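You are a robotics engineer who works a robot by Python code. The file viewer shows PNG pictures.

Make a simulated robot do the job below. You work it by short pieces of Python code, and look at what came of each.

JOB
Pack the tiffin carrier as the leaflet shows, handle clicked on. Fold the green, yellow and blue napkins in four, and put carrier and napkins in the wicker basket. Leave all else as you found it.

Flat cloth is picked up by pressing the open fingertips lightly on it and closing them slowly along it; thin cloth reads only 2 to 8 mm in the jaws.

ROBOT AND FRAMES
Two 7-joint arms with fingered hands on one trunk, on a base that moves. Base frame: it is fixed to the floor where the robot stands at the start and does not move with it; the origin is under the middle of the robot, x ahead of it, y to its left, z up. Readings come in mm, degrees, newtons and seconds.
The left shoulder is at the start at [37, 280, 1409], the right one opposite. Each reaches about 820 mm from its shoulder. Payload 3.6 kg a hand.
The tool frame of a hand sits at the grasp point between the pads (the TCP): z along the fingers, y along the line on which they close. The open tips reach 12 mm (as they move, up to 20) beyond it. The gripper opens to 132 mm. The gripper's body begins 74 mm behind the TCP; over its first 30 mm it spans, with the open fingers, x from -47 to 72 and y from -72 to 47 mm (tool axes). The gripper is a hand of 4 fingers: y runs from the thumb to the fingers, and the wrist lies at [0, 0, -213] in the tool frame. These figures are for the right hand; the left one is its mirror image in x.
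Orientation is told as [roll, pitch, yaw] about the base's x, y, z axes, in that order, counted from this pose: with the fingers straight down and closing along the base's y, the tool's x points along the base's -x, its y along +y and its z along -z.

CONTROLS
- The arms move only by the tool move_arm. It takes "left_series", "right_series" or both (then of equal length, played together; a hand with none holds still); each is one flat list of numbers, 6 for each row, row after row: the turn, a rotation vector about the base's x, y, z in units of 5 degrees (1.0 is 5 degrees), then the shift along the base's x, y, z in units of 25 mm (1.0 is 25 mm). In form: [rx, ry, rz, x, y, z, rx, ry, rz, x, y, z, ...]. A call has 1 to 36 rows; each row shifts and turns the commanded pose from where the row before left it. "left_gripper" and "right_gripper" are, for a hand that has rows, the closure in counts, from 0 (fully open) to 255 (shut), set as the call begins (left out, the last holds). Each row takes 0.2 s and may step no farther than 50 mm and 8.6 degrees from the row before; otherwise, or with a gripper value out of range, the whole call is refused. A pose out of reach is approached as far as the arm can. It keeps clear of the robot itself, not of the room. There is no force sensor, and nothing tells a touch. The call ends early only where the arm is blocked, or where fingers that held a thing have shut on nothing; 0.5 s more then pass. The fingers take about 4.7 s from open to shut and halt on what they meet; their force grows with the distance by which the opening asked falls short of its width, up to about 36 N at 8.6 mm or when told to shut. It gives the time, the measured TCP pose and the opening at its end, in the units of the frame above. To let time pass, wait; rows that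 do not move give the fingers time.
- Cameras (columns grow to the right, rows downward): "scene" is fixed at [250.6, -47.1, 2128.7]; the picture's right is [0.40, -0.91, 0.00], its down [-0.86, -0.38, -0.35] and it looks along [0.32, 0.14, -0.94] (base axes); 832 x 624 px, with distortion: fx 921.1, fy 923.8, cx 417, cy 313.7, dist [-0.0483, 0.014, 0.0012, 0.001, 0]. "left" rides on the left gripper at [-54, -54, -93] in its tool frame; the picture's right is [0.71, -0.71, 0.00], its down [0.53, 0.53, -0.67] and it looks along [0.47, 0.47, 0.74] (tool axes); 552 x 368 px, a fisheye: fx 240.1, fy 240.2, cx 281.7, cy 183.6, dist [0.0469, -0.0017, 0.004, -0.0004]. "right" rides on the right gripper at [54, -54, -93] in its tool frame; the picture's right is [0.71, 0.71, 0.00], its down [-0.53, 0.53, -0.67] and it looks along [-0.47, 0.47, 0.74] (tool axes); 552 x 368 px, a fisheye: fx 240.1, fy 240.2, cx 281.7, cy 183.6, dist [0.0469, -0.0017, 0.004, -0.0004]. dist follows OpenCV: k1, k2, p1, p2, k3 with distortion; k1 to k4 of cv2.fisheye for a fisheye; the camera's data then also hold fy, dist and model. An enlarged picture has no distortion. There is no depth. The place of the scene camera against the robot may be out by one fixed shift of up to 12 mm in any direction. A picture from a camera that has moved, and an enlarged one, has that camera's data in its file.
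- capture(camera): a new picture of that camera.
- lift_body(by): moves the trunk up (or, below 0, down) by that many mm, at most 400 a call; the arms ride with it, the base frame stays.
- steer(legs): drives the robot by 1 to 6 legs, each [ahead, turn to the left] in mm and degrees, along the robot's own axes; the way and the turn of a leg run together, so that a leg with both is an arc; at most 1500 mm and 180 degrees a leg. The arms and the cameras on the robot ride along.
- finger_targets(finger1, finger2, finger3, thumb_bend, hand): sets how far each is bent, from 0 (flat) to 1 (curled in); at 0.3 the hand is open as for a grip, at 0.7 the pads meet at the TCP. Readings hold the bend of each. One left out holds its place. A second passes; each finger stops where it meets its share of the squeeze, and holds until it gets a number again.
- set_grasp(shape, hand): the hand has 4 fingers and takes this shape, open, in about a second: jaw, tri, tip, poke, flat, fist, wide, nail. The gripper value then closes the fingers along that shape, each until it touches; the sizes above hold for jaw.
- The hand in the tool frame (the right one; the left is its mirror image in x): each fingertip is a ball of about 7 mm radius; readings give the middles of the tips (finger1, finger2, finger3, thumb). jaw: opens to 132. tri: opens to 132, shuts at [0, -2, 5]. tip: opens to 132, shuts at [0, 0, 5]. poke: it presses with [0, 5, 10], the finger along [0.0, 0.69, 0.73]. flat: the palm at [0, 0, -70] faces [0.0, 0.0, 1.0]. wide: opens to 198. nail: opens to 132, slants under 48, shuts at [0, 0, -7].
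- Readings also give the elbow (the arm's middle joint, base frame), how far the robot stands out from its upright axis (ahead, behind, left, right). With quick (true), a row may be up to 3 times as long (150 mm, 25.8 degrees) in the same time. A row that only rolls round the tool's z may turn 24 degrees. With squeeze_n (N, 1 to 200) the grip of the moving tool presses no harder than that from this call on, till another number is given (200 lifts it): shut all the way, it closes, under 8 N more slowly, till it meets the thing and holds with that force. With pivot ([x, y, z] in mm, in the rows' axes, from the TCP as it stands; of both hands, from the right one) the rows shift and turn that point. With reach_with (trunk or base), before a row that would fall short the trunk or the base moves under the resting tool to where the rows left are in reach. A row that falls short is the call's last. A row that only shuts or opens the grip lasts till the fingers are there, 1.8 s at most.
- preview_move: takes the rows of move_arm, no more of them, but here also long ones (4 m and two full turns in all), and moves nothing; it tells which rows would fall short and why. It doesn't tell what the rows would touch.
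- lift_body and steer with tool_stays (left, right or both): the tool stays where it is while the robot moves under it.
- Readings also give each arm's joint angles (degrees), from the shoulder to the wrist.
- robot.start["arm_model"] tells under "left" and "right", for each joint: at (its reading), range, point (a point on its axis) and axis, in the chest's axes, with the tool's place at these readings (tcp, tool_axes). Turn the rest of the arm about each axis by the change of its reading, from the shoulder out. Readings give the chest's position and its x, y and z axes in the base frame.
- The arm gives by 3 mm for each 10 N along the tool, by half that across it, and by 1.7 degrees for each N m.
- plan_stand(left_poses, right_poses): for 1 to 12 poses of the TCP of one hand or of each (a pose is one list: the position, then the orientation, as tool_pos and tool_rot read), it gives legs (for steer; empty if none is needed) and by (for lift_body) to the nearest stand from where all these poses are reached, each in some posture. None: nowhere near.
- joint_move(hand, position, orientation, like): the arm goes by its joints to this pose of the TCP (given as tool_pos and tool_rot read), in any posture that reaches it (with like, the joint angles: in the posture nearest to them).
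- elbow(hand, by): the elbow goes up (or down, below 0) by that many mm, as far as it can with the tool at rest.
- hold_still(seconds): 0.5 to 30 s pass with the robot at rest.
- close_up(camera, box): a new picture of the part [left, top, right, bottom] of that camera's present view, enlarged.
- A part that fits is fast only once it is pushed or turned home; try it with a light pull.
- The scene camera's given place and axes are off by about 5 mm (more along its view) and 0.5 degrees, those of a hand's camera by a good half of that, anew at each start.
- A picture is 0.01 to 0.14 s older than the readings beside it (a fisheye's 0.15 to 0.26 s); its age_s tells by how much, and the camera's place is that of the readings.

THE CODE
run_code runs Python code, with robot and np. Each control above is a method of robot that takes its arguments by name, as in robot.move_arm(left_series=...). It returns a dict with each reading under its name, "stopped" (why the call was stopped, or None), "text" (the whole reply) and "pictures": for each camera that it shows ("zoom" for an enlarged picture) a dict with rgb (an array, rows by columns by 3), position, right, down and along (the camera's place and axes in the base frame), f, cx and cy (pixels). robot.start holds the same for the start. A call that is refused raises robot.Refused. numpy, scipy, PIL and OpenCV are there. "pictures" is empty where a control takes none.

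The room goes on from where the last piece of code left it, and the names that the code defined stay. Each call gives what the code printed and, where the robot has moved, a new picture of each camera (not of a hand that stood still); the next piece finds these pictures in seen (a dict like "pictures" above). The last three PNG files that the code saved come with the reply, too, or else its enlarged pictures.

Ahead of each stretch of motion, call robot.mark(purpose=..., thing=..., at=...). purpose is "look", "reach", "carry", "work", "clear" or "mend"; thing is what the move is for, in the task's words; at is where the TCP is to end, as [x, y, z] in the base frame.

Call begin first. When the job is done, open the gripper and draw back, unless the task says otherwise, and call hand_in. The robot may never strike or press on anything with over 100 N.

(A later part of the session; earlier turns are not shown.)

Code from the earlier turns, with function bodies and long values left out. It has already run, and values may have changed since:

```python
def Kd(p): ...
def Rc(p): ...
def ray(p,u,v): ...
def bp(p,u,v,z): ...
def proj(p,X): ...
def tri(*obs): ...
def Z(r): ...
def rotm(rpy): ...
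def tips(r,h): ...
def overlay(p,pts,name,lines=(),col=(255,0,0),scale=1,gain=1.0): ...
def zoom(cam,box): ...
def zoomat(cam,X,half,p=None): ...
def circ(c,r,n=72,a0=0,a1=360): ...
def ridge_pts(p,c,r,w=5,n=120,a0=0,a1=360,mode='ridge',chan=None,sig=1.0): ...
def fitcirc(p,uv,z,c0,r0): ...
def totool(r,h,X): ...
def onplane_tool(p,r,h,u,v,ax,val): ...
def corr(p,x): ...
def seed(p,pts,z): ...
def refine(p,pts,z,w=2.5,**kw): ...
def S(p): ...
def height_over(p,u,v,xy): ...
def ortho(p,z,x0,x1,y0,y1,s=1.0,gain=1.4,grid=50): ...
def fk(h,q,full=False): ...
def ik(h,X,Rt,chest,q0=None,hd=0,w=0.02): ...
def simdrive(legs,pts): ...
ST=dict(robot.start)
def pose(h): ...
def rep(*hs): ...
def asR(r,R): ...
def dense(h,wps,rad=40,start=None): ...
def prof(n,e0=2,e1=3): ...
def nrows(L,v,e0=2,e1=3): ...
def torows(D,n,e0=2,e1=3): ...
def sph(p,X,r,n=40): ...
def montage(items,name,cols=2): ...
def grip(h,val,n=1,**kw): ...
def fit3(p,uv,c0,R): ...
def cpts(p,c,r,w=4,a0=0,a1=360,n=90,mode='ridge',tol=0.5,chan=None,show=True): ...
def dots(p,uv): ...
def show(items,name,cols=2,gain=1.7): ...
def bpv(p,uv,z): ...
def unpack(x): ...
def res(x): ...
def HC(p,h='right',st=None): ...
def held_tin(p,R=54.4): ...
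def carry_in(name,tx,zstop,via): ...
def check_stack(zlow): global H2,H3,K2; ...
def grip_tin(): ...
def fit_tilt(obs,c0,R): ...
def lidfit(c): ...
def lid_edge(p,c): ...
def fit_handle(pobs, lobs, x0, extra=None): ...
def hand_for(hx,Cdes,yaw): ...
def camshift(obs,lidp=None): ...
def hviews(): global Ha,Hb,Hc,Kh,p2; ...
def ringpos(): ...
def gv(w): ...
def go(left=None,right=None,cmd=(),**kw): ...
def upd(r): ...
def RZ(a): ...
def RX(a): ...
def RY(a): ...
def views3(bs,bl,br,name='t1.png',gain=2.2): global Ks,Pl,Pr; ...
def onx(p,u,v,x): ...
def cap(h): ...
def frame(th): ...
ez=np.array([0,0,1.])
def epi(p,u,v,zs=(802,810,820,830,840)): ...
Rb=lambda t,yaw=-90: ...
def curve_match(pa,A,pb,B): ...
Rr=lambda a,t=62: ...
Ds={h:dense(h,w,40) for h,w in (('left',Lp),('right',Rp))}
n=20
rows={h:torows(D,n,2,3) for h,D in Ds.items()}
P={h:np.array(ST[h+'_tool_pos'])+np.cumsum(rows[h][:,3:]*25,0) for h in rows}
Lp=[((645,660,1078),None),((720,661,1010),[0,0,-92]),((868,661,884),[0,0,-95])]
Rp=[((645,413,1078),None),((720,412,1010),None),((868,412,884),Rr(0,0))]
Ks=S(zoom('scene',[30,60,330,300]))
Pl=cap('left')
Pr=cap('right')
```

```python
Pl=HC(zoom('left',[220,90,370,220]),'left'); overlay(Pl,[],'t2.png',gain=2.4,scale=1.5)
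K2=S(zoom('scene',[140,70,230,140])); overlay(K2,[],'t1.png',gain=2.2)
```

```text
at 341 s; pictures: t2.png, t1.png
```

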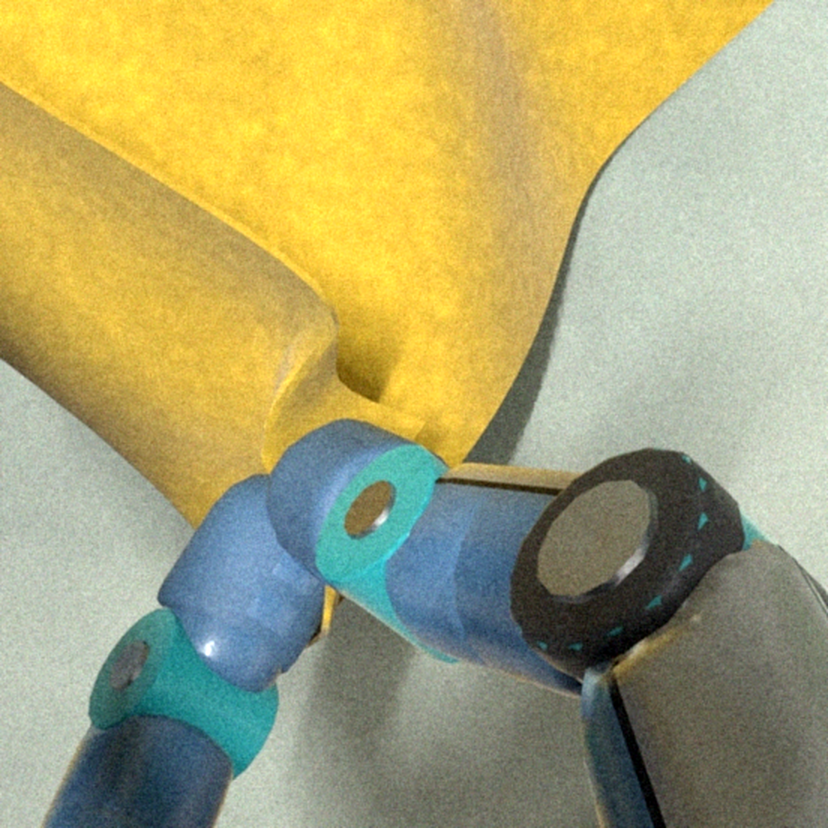

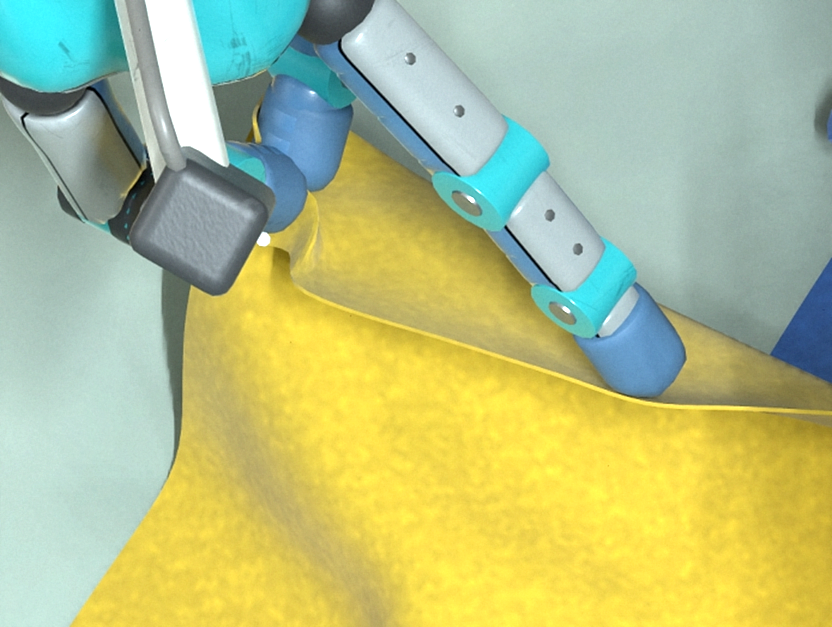

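```python
def onplane(p,u,v,X0,n):
    o=np.array(p['position'],float); d=bp(p,u,v,o[2]-100)-o
    return o+d*((X0-o)@n)/(d@n)
Pr=HC(zoom('right',[215,90,365,220])); overlay(Pr,[],'t3.png',gain=2.4,scale=1.5)
Xr,Rr_=pose('right'); print(Xr)
```

```text
[867.7 412.3 883. ]
at 341 s; pictures: t3.png
```

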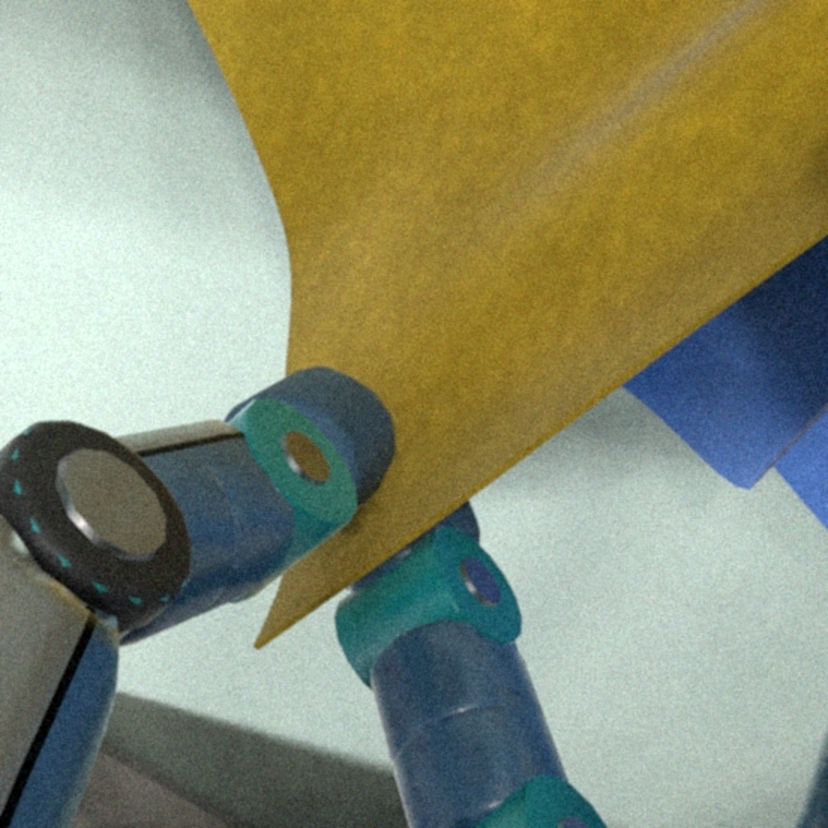

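```python
for uv in [(255,649),(450,515),(290,370),(290,270),(630,380)]: print(uv,np.round(totool(ST,'right',onplane(Pr,uv[0]/1.5,uv[1]/1.5,Xr,Rr_[:,1]))))
u,v=frame(-8)
CL=np.array([698,703,802.]); CR=np.array([655,428,802.])
RR=lambda t: RZ(-8)@RY(-t)@rotm([0,0,-90])
Lp=[(CL+160*u-18*v+104*ez,[0,0,-105]),(CL+135*u-16*v+110*ez,[0,0,-112]),(CL+75*u-15*v+80*ez,[0,0,-128]),(CL+26*u-14*v+44*ez,[0,0,-140])]
Rp=[(CR+185*u+15*v+106*ez,None),(CR+139*u+15*v+122*ez,RR(4)),(CR+80*u+15*v+85*ez,RR(14)),(CR+34*u+15*v+44*ez,RR(20))]
Ds={h:dense(h,w,40) for h,w in (('left',Lp),('right',Rp))}
n=18; rows={h:torows(D,n,2,3) for h,D in Ds.items()}
P={h:np.array(ST[h+'_tool_pos'])+np.cumsum(rows[h][:,3:]*25,0) for h in rows}
print(np.round(np.linalg.norm(P['left']-P['right'],axis=1)))
go(left=Lp,right=Rp,v=16,dry=True)
```

```text
(255, 649) [-18.  -0.  -5.]
(450, 515) [ 9. -0. -6.]
(290, 370) [-16.   0.  46.]
(290, 270) [-18.  -0.  76.]
(630, 380) [30. -0. -6.]
[248. 247. 246. 246. 246. 247. 247. 248. 248. 248. 248. 248. 249. 249. 249. 249. 249. 249.]
every row is in reach
left fingertips at the last pose, as now bent (base frame): [[661.0, 635.0, 844.0], [725.0, 681.0, 842.0], [779.0, 734.0, 843.0], [720.0, 687.0, 843.0]]
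right fingertips at the last pose, as now bent (base frame): [[702.0, 512.0, 842.0], [698.0, 437.0, 839.0], [682.0, 363.0, 843.0], [690.0, 438.0, 839.0]] 17
at 341 s; pictures: scene
```

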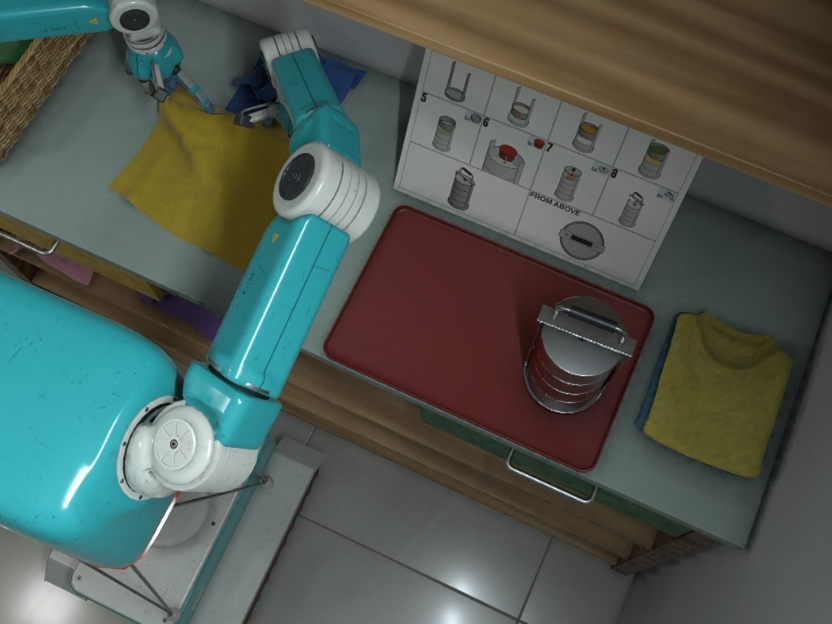

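```python
robot.mark(purpose='work',thing='yellow napkin (first fold)',at=[710,687,820])
Rp=[(CR+185*u+17*v+106*ez,None),(CR+139*u+17*v+122*ez,RR(4)),(CR+80*u+17*v+85*ez,RR(14)),(CR+30*u+17*v+44*ez,RR(20))]
r=go(left=Lp,right=Rp,v=16,squeeze_n=25); rep('left','right')
views3([60,90,330,300],[100,20,460,280],[100,20,460,280])
```

```text
left [721.9, 686.3, 847.1] [0.3, -0.1, -139.9] w 0.0 tip q [92.3, 50.3, -92.8, 110.6, -87.8, 70.2, -152.3] elb [633.9, 946.1, 1157.1]
right [687.0, 440.5, 846.1] [20.2, -0.1, -97.5] w 0.0 tip q [128.9, 24.0, -127.8, 123.9, 74.6, -40.2, 134.0] elb [613.9, 301.0, 1294.9]
t 345.1 base [304.6, 533.3, -0.1] chest [314.6, 533.0, 1098.7]
at 345 s; pictures: scene, right, left, t1.png, t2.png, t3.png
```

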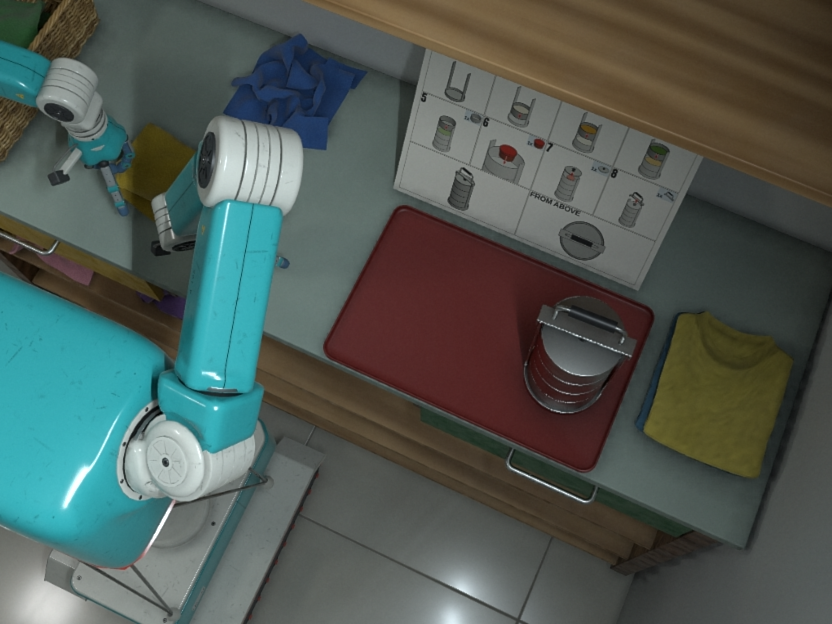

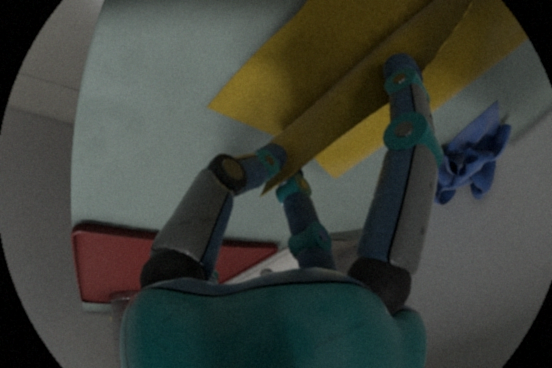

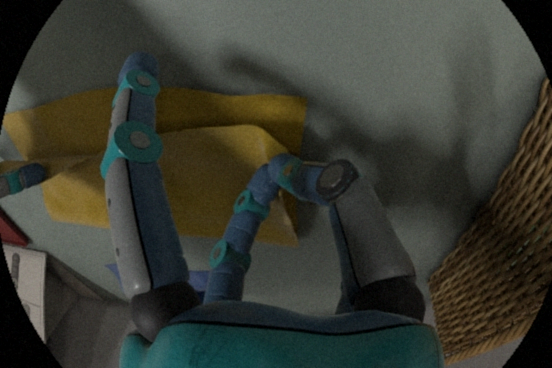

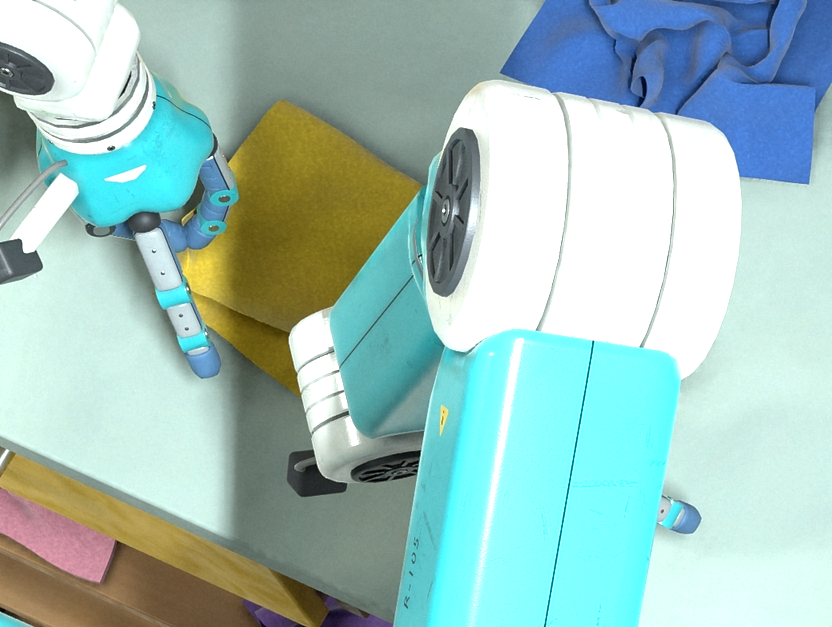

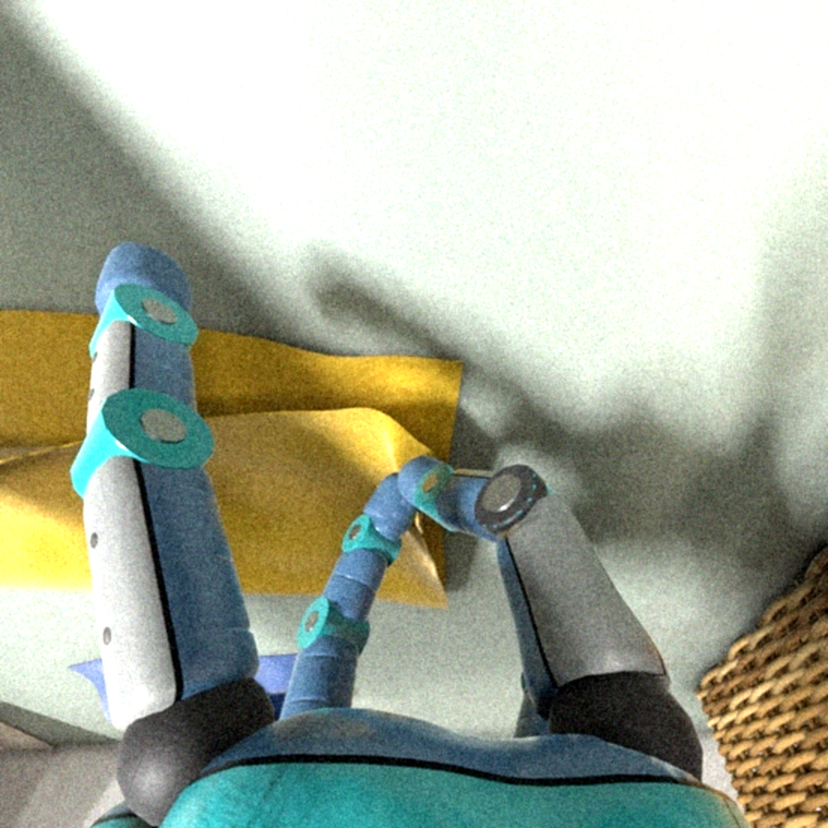

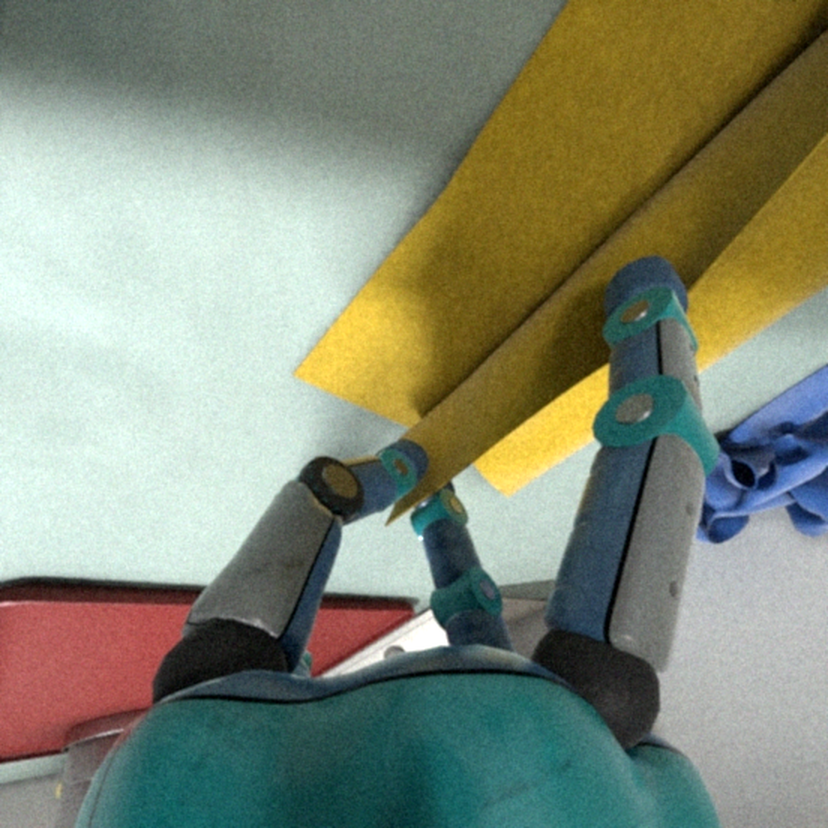

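```python
s=1.5
cl=bp(Pl,462/s,361/s,803.5); cr=bp(Pr,293/s,375/s,802.5); print(cl,cr,np.linalg.norm(cl-cr))
print(bp(Pl,446/s,606/s,812),bp(Pr,508/s,496/s,812),bp(Ks,280,100,812))
print(bp(Pr,420/s,428/s,802.5),bp(Pl,445/s,530/s,803.5))
P2=HC(zoom('left',[220,100,350,230]),'left'); overlay(P2,[],'t2.png',gain=2.6,scale=1.5)
```

```text
[700.5 703.7 803.5] [650.8 431.7 802.5] 276.48313173339756
[842.1 692.2 812. ] [777.4 419.5 812. ] [825.2 695.2 812. ]
[706.8 431.7 802.5] [786.7 694.2 803.5]
at 345 s; pictures: t2.png
```

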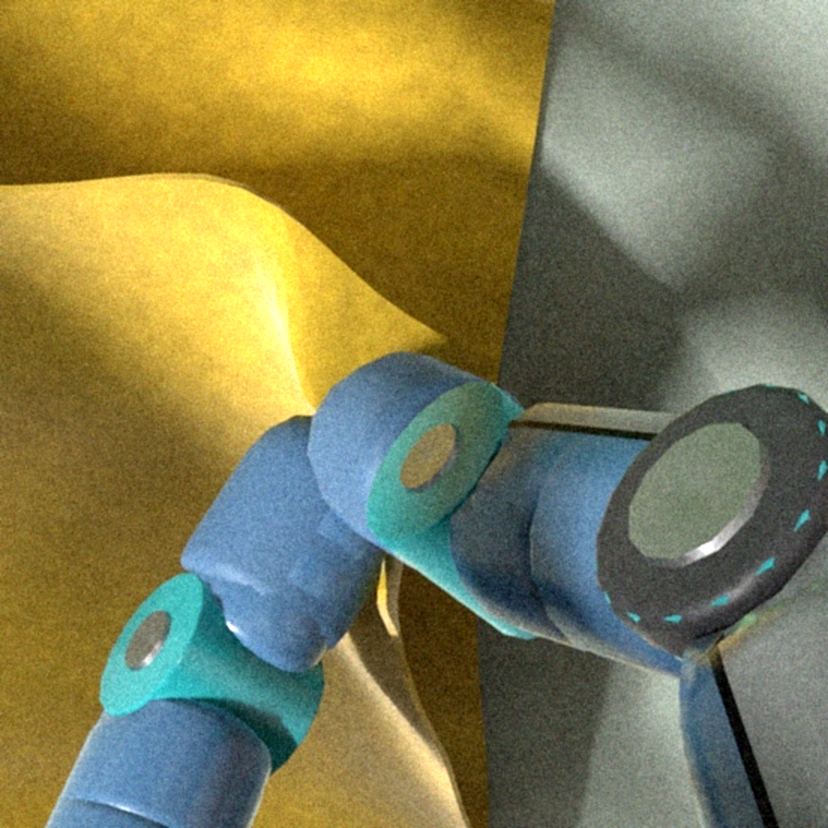

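```python
u,v=frame(-9)
cl[2]=802; cr[2]=802
r=go(left=[(cl+9*u-11*v+29*ez,None),(cl+9*u-11*v+19*ez,None)],right=[(cr+14*u+18*v+29*ez,None),(cr+12*u+18*v+21*ez,None)],v=9,rad=5); rep('left','right')
robot.mark(purpose='clear',thing='yellow napkin (first fold)',at=[690,740,900])
r=upd(robot.move_arm(left_series=[0]*6*2,right_series=[0]*6*2,left_gripper=gv(30),right_gripper=gv(24))); rep('left','right')
views3([60,90,330,300],[170,40,400,250],[170,40,400,250])
```

```text
left [707.2, 690.6, 821.2] [0.2, -0.1, -139.9] w 0.0 tip q [89.6, 50.2, -94.6, 113.1, -92.1, 68.0, -149.3] elb [633.0, 950.0, 1143.0]
right [664.9, 448.1, 823.1] [20.2, -0.1, -97.6] w 0.0 tip q [126.0, 20.0, -126.8, 125.3, 68.6, -42.8, 142.7] elb [621.9, 317.9, 1276.0]
t 346.9 base [304.6, 533.3, -0.1] chest [314.5, 533.0, 1099.1]
left [707.3, 690.7, 821.1] [0.2, -0.1, -139.9] w 31.2 tip q [89.6, 50.2, -94.6, 113.1, -92.1, 68.1, -149.4] elb [633.0, 950.0, 1143.0]
right [665.0, 448.0, 823.2] [20.3, -0.1, -97.6] w 25.0 tip q [126.0, 20.0, -126.8, 125.3, 68.6, -42.8, 142.8] elb [621.9, 317.9, 1276.0]
t 348.2 base [304.6, 533.3, -0.1] chest [314.6, 533.0, 1099.1]
at 348 s; pictures: scene, right, left, t1.png, t2.png, t3.png
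```

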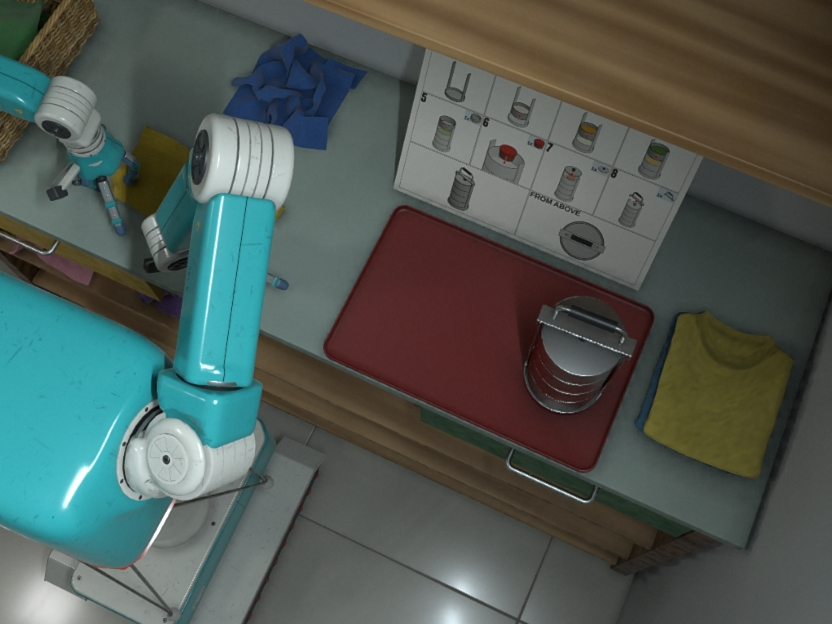

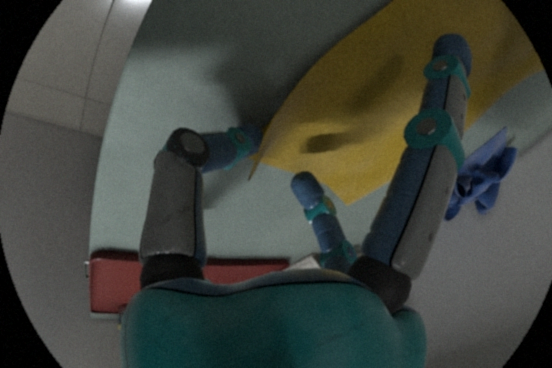

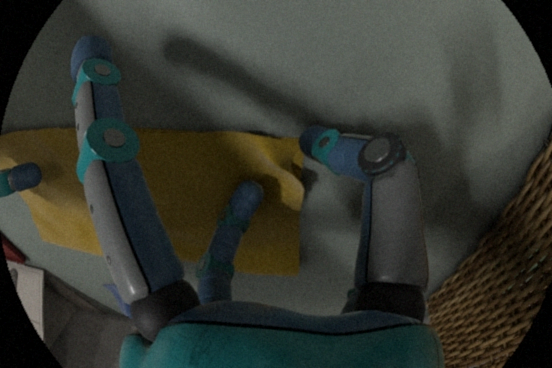

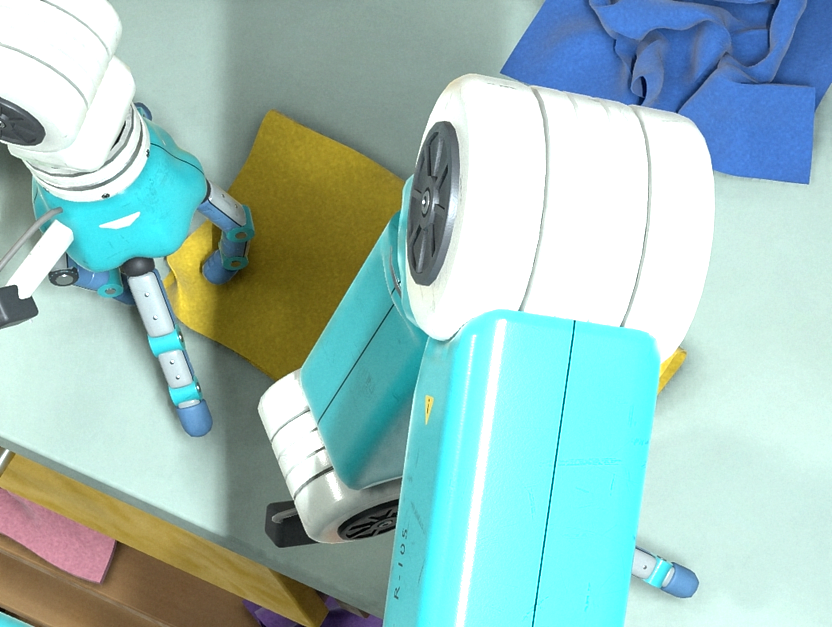

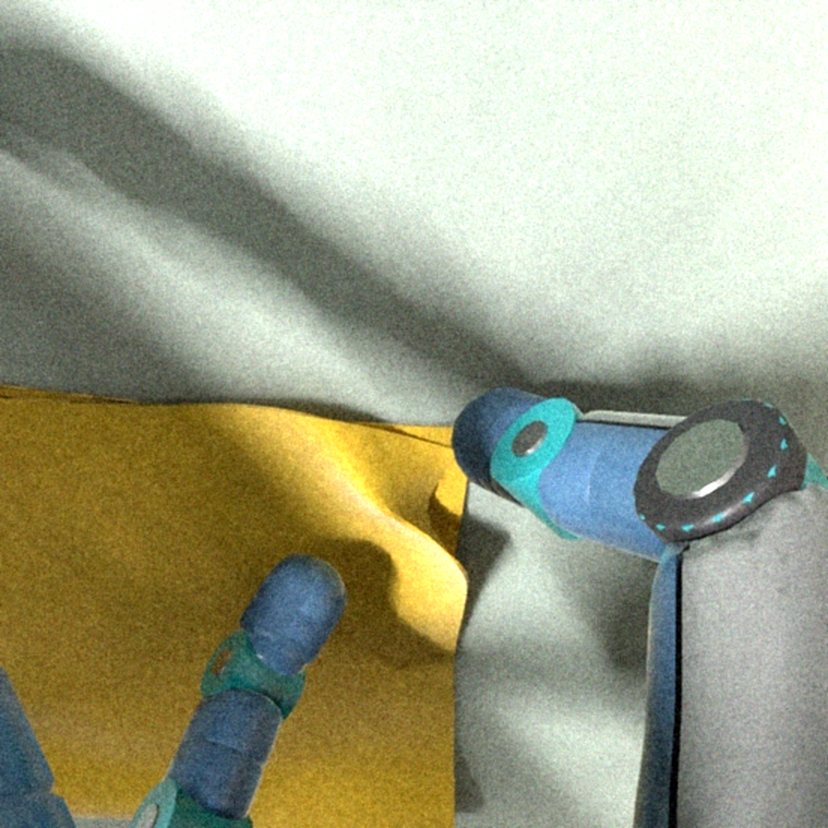

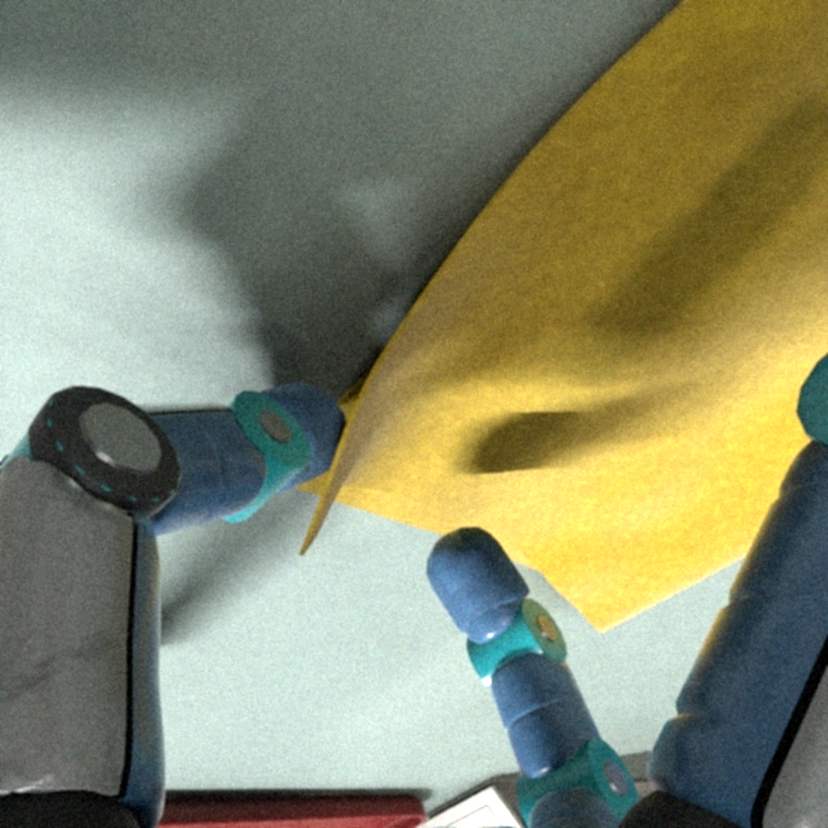

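```python
Rp=[((640,452,826),None),((625,450,870),RR(15)),((700,330,930),[0,0,-50]),((730,300,930),[0,0,-40])]
Lp=[((707,691,850),None),((730,686,885),[0,0,-90]),((761,676,880),[0,0,-12]),((761,676,845),[0,0,-7])]
robot.mark(purpose='reach',thing='yellow napkin (second fold)',at=[761,676,812])
r=go(left=Lp,right=Rp,v=30,rad=18,lg=gv(24)); rep('left','right')
Ks=S(zoom('scene',[90,90,310,300])); Pl=HC(zoom('left',[150,20,430,260]),'left'); T=tips(ST,'left')
overlay(Pl,[np.r_[t[:2],804] for t in T],'t3.png',gain=2.6,scale=1.5); print(np.round(T))
ortho(Ks,804,600,860,400,740,2.4,gain=2).save('t1.png')
```

```text
left [761.3, 676.6, 844.3] [0.2, -0.1, -7.0] w 23.5 tip q [95.7, 45.6, -96.9, 99.9, -83.0, 68.0, -26.2] elb [644.0, 919.0, 1165.0]
right [730.2, 299.4, 930.1] [-0.3, 0.1, -40.4] w 24.0 tip q [122.7, 61.3, -122.4, 113.0, 115.7, -58.1, 7.6] elb [572.0, 104.0, 1287.1]
t 353.9 base [304.6, 533.3, -0.1] chest [314.7, 532.9, 1097.8]
[[857. 665. 854.]
 [763. 695. 840.]
 [666. 688. 853.]
 [759. 658. 839.]]
at 354 s; pictures: scene, right, left, t3.png, t1.png
```

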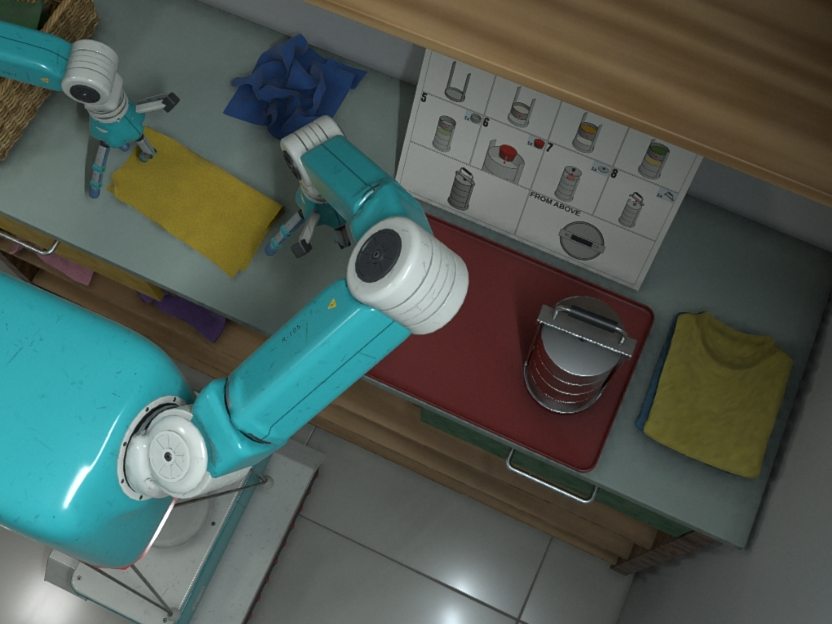

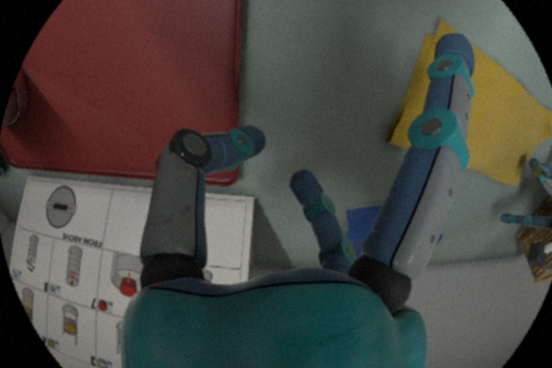

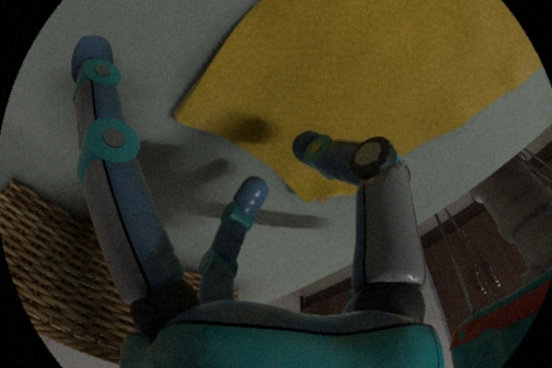

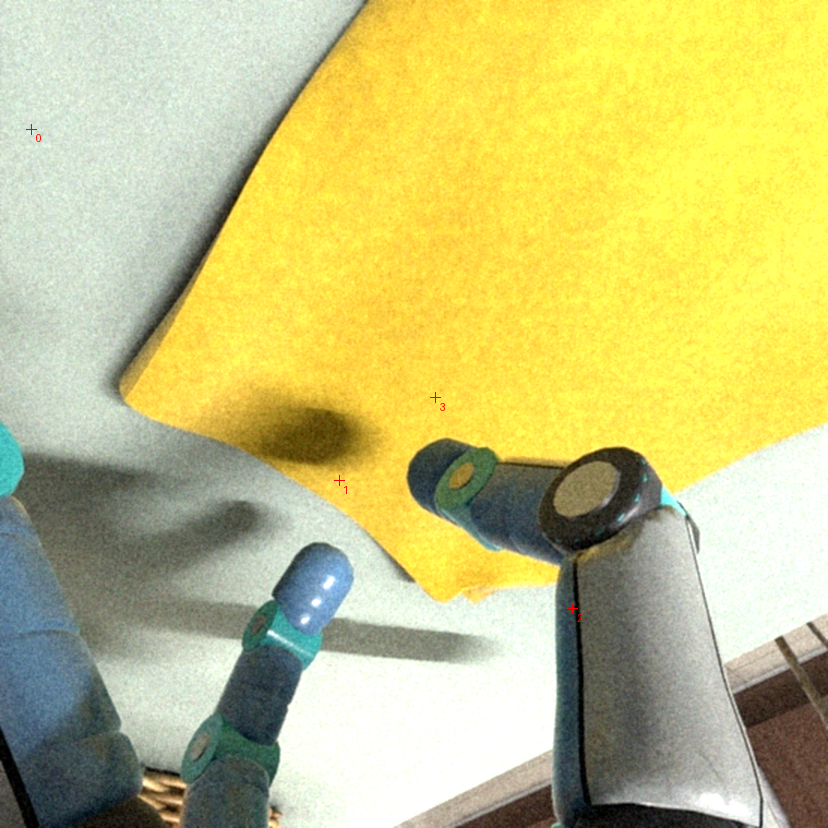

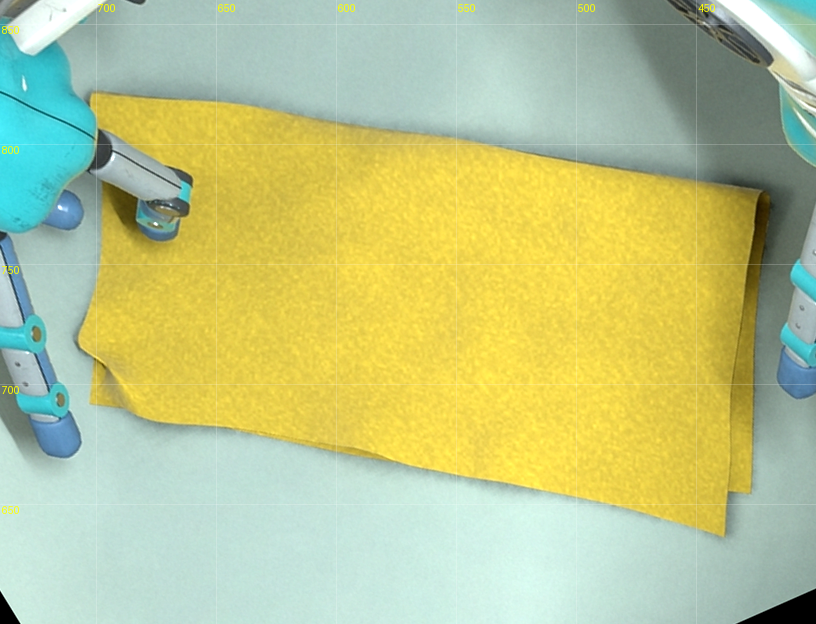

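```python
e=bp(Pl,322/1.5,497/1.5,805); print(e, bp(Pl,122/1.5,400/1.5,808), bp(Pl,470/1.5,601/1.5,804))
u,v=frame(-7)
X=np.array([758,e[1]-2-18.5,812.5]); print(X)
r=go(left=[(X+[0,0,12],None),(X,[0,0,-7])],v=9,rad=5); rep('left')
robot.mark(purpose='work',thing='yellow napkin (second fold)',at=[720,451,825])
r=grip('left',255,squeeze_n=25); rep('left')
r=go(left=[(X-6*v+[0,0,18],None),(X-34*v+[0,0,52],None)],v=11,rad=10,cmd=('left',),squeeze_n=25); rep('left')
views3([90,90,310,300],[150,20,430,260],[440,60,552,230])
```

```text
[764.4 702.4 805. ] [822.5 706.8 808. ] [697.3 708.1 804. ]
[758.  681.9 812.5]
left [758.1, 681.0, 815.9] [0.1, 0.3, -7.1] w 24.5 tip q [92.7, 44.8, -98.2, 99.4, -85.6, 65.7, -26.0] elb [646.0, 920.1, 1148.0]
t 355.5 base [304.6, 533.3, -0.1] chest [314.1, 533.2, 1097.9]
left [758.2, 681.1, 814.6] [0.0, 0.2, -7.0] w 7.9 tip q [92.6, 44.9, -98.3, 99.5, -85.8, 65.5, -25.9] elb [646.0, 921.0, 1147.1]
t 357.4 base [304.6, 533.3, -0.1] chest [314.4, 533.1, 1097.7]
left [753.5, 647.7, 864.9] [-0.1, 0.3, -7.1] w 7.7 tip q [98.3, 42.6, -95.5, 99.6, -80.5, 69.6, -23.6] elb [648.9, 900.0, 1176.0]
t 359.5 base [304.6, 533.3, -0.1] chest [314.7, 533.0, 1098.9]
at 360 s; pictures: scene, left, t1.png, t2.png, t3.png
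```

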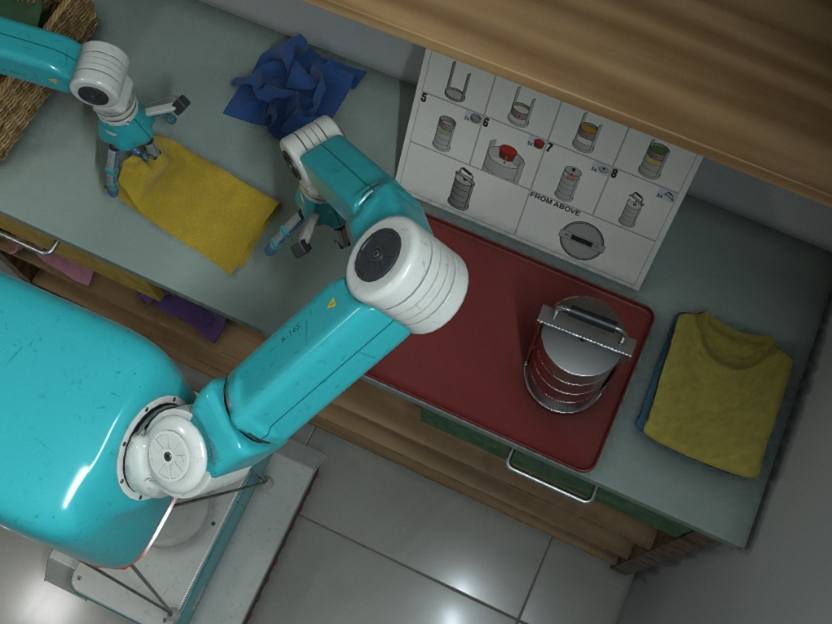

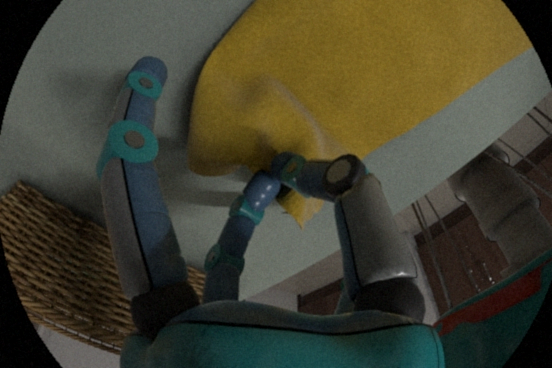

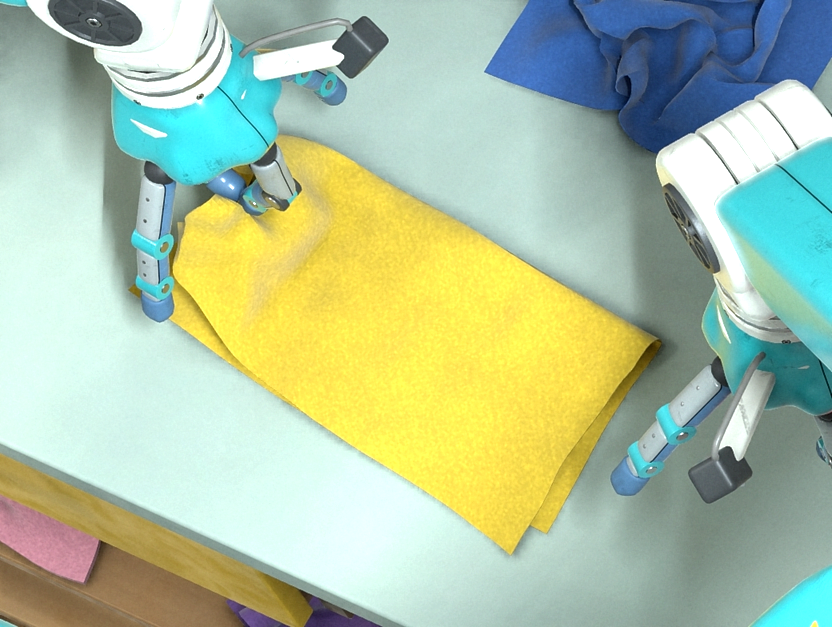

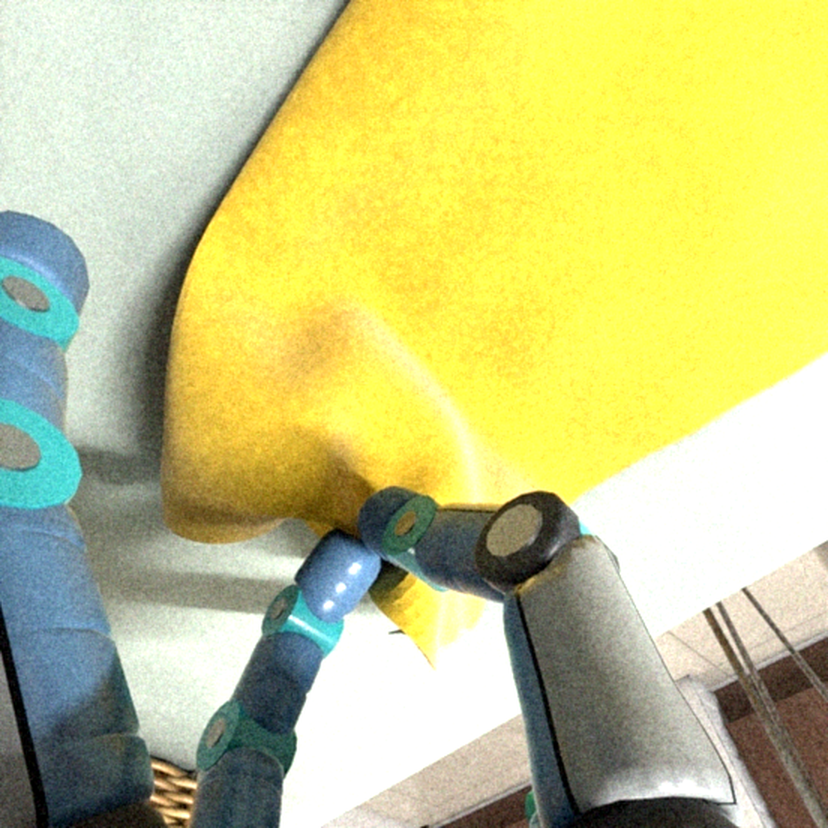

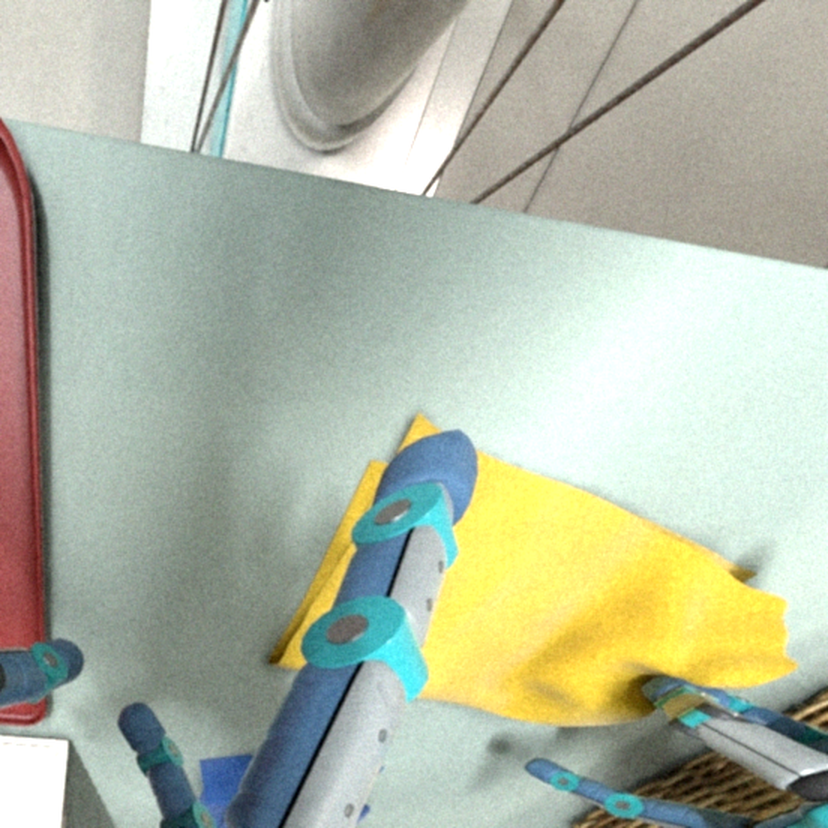

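```python
print(tri((Ks,129,290),(Pr,755/1.5,572/1.5)))
for uv in [(513,556),(546,533),(660,343),(645,358)]: print(uv,np.round(bp(Ks,*uv,804)))
r=go(left=[((746,600,902),None),((741,565,912),None)],v=13,rad=20,squeeze_n=25); rep('left')
views3([90,90,310,300],[130,0,460,280],[440,60,552,230])
```

```text
(array([694.1, 708.7, 801. ]), [1.0, 1.0])
(513, 556) [640. 442. 804.]
(546, 533) [658. 432. 804.]
(660, 343) [782. 428. 804.]
(645, 358) [771. 431. 804.]
left [741.6, 564.6, 911.2] [-0.1, 0.3, -7.1] w 7.7 tip q [104.2, 31.7, -90.7, 92.4, -75.1, 74.9, -18.7] elb [657.9, 834.0, 1193.9]
t 365.8 base [304.6, 533.3, -0.1] chest [314.8, 532.8, 1098.9]
at 366 s; pictures: scene, left, t1.png, t2.png, t3.png
```

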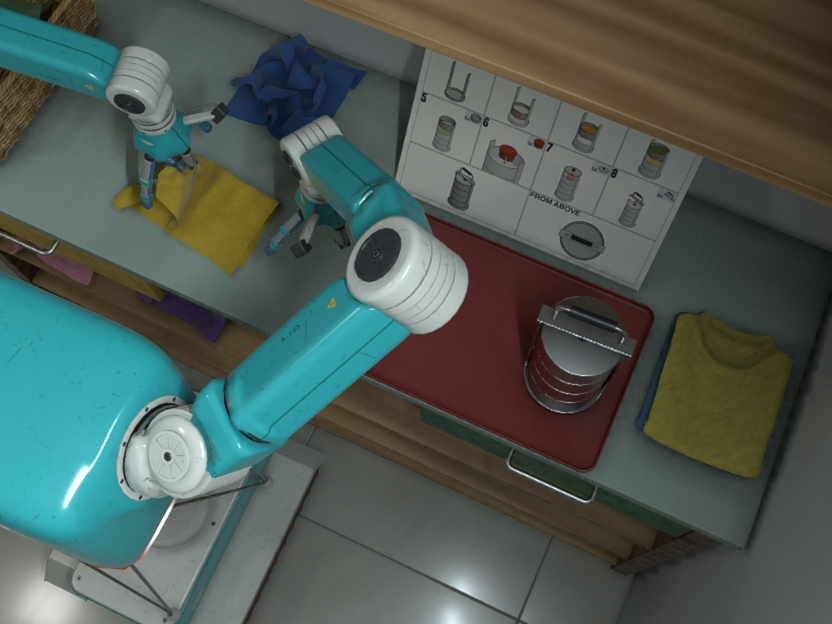

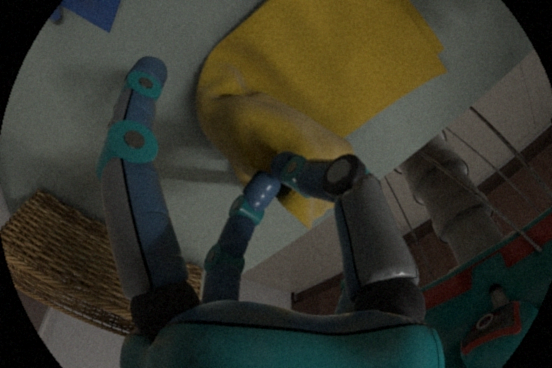

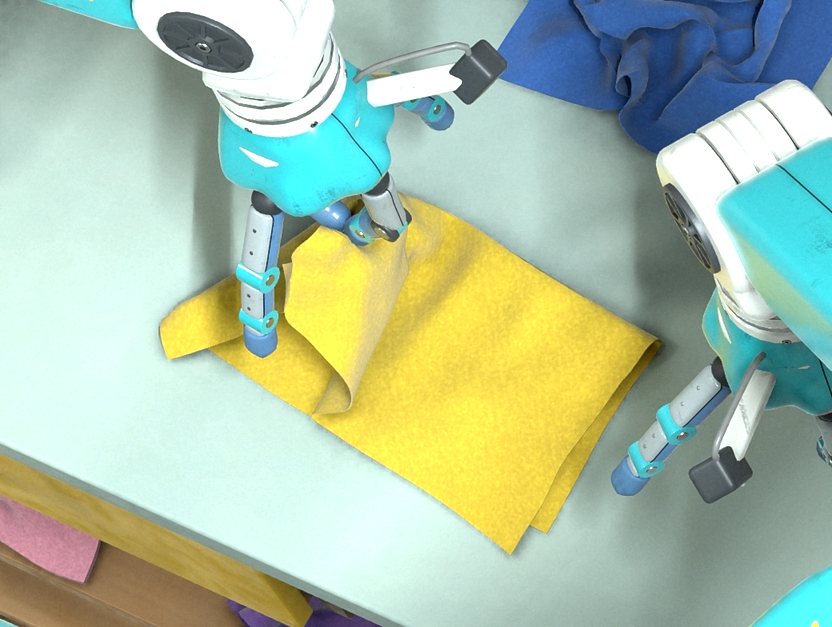

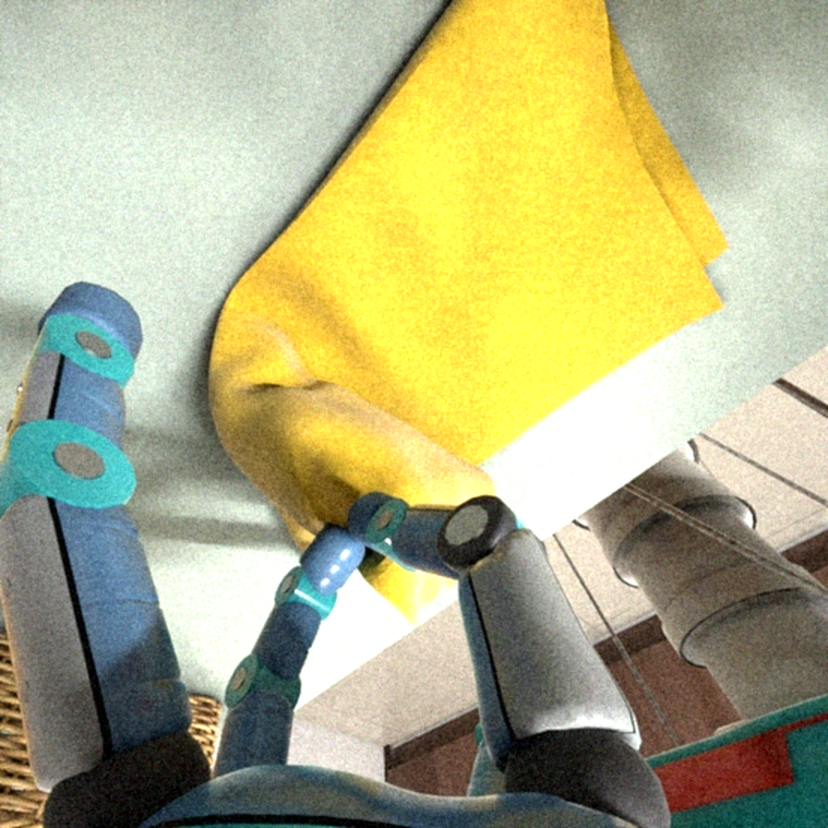

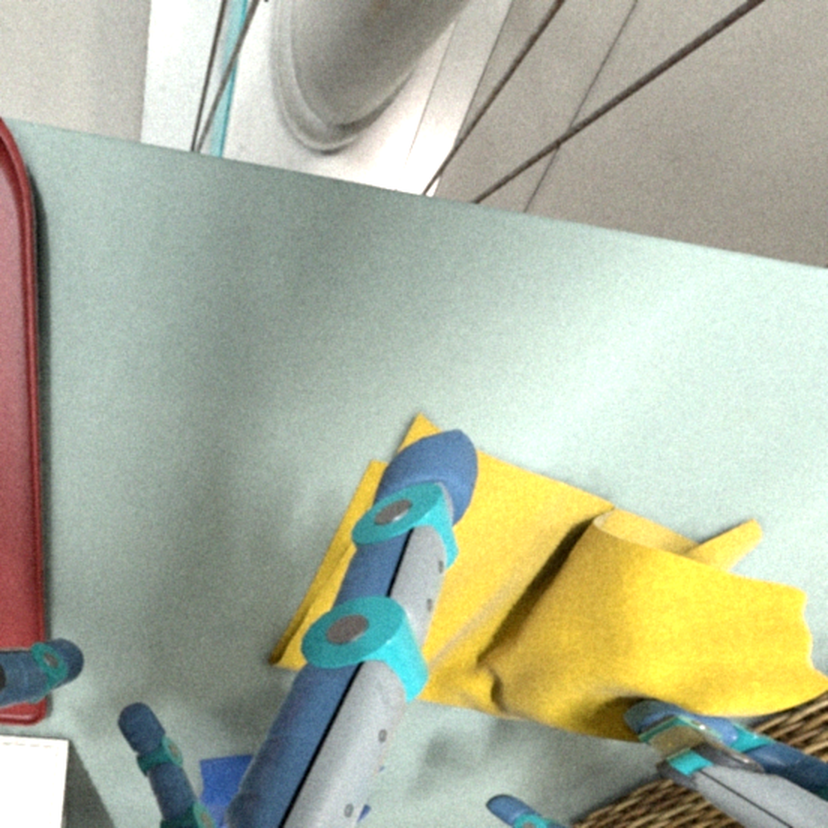

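```python
robot.mark(purpose='mend',thing='yellow napkin (lay the end back)',at=[759,688,824])
r=go(left=[((746,605,903),None),((753,655,872),None),((758,684,842),None),((759,688,826),None)],v=14,rad=20,squeeze_n=25); rep('left')
views3([90,90,250,240],[150,20,430,260],[470,80,552,210])
```

```text
left [758.1, 688.2, 826.1] [-0.1, 0.3, -7.1] w 7.7 tip q [93.5, 46.6, -98.0, 100.6, -84.7, 66.2, -26.8] elb [642.0, 928.1, 1154.9]
t 369.3 base [304.6, 533.3, -0.1] chest [314.7, 532.9, 1098.9]
at 370 s; pictures: scene, left, t1.png, t2.png, t3.png
```

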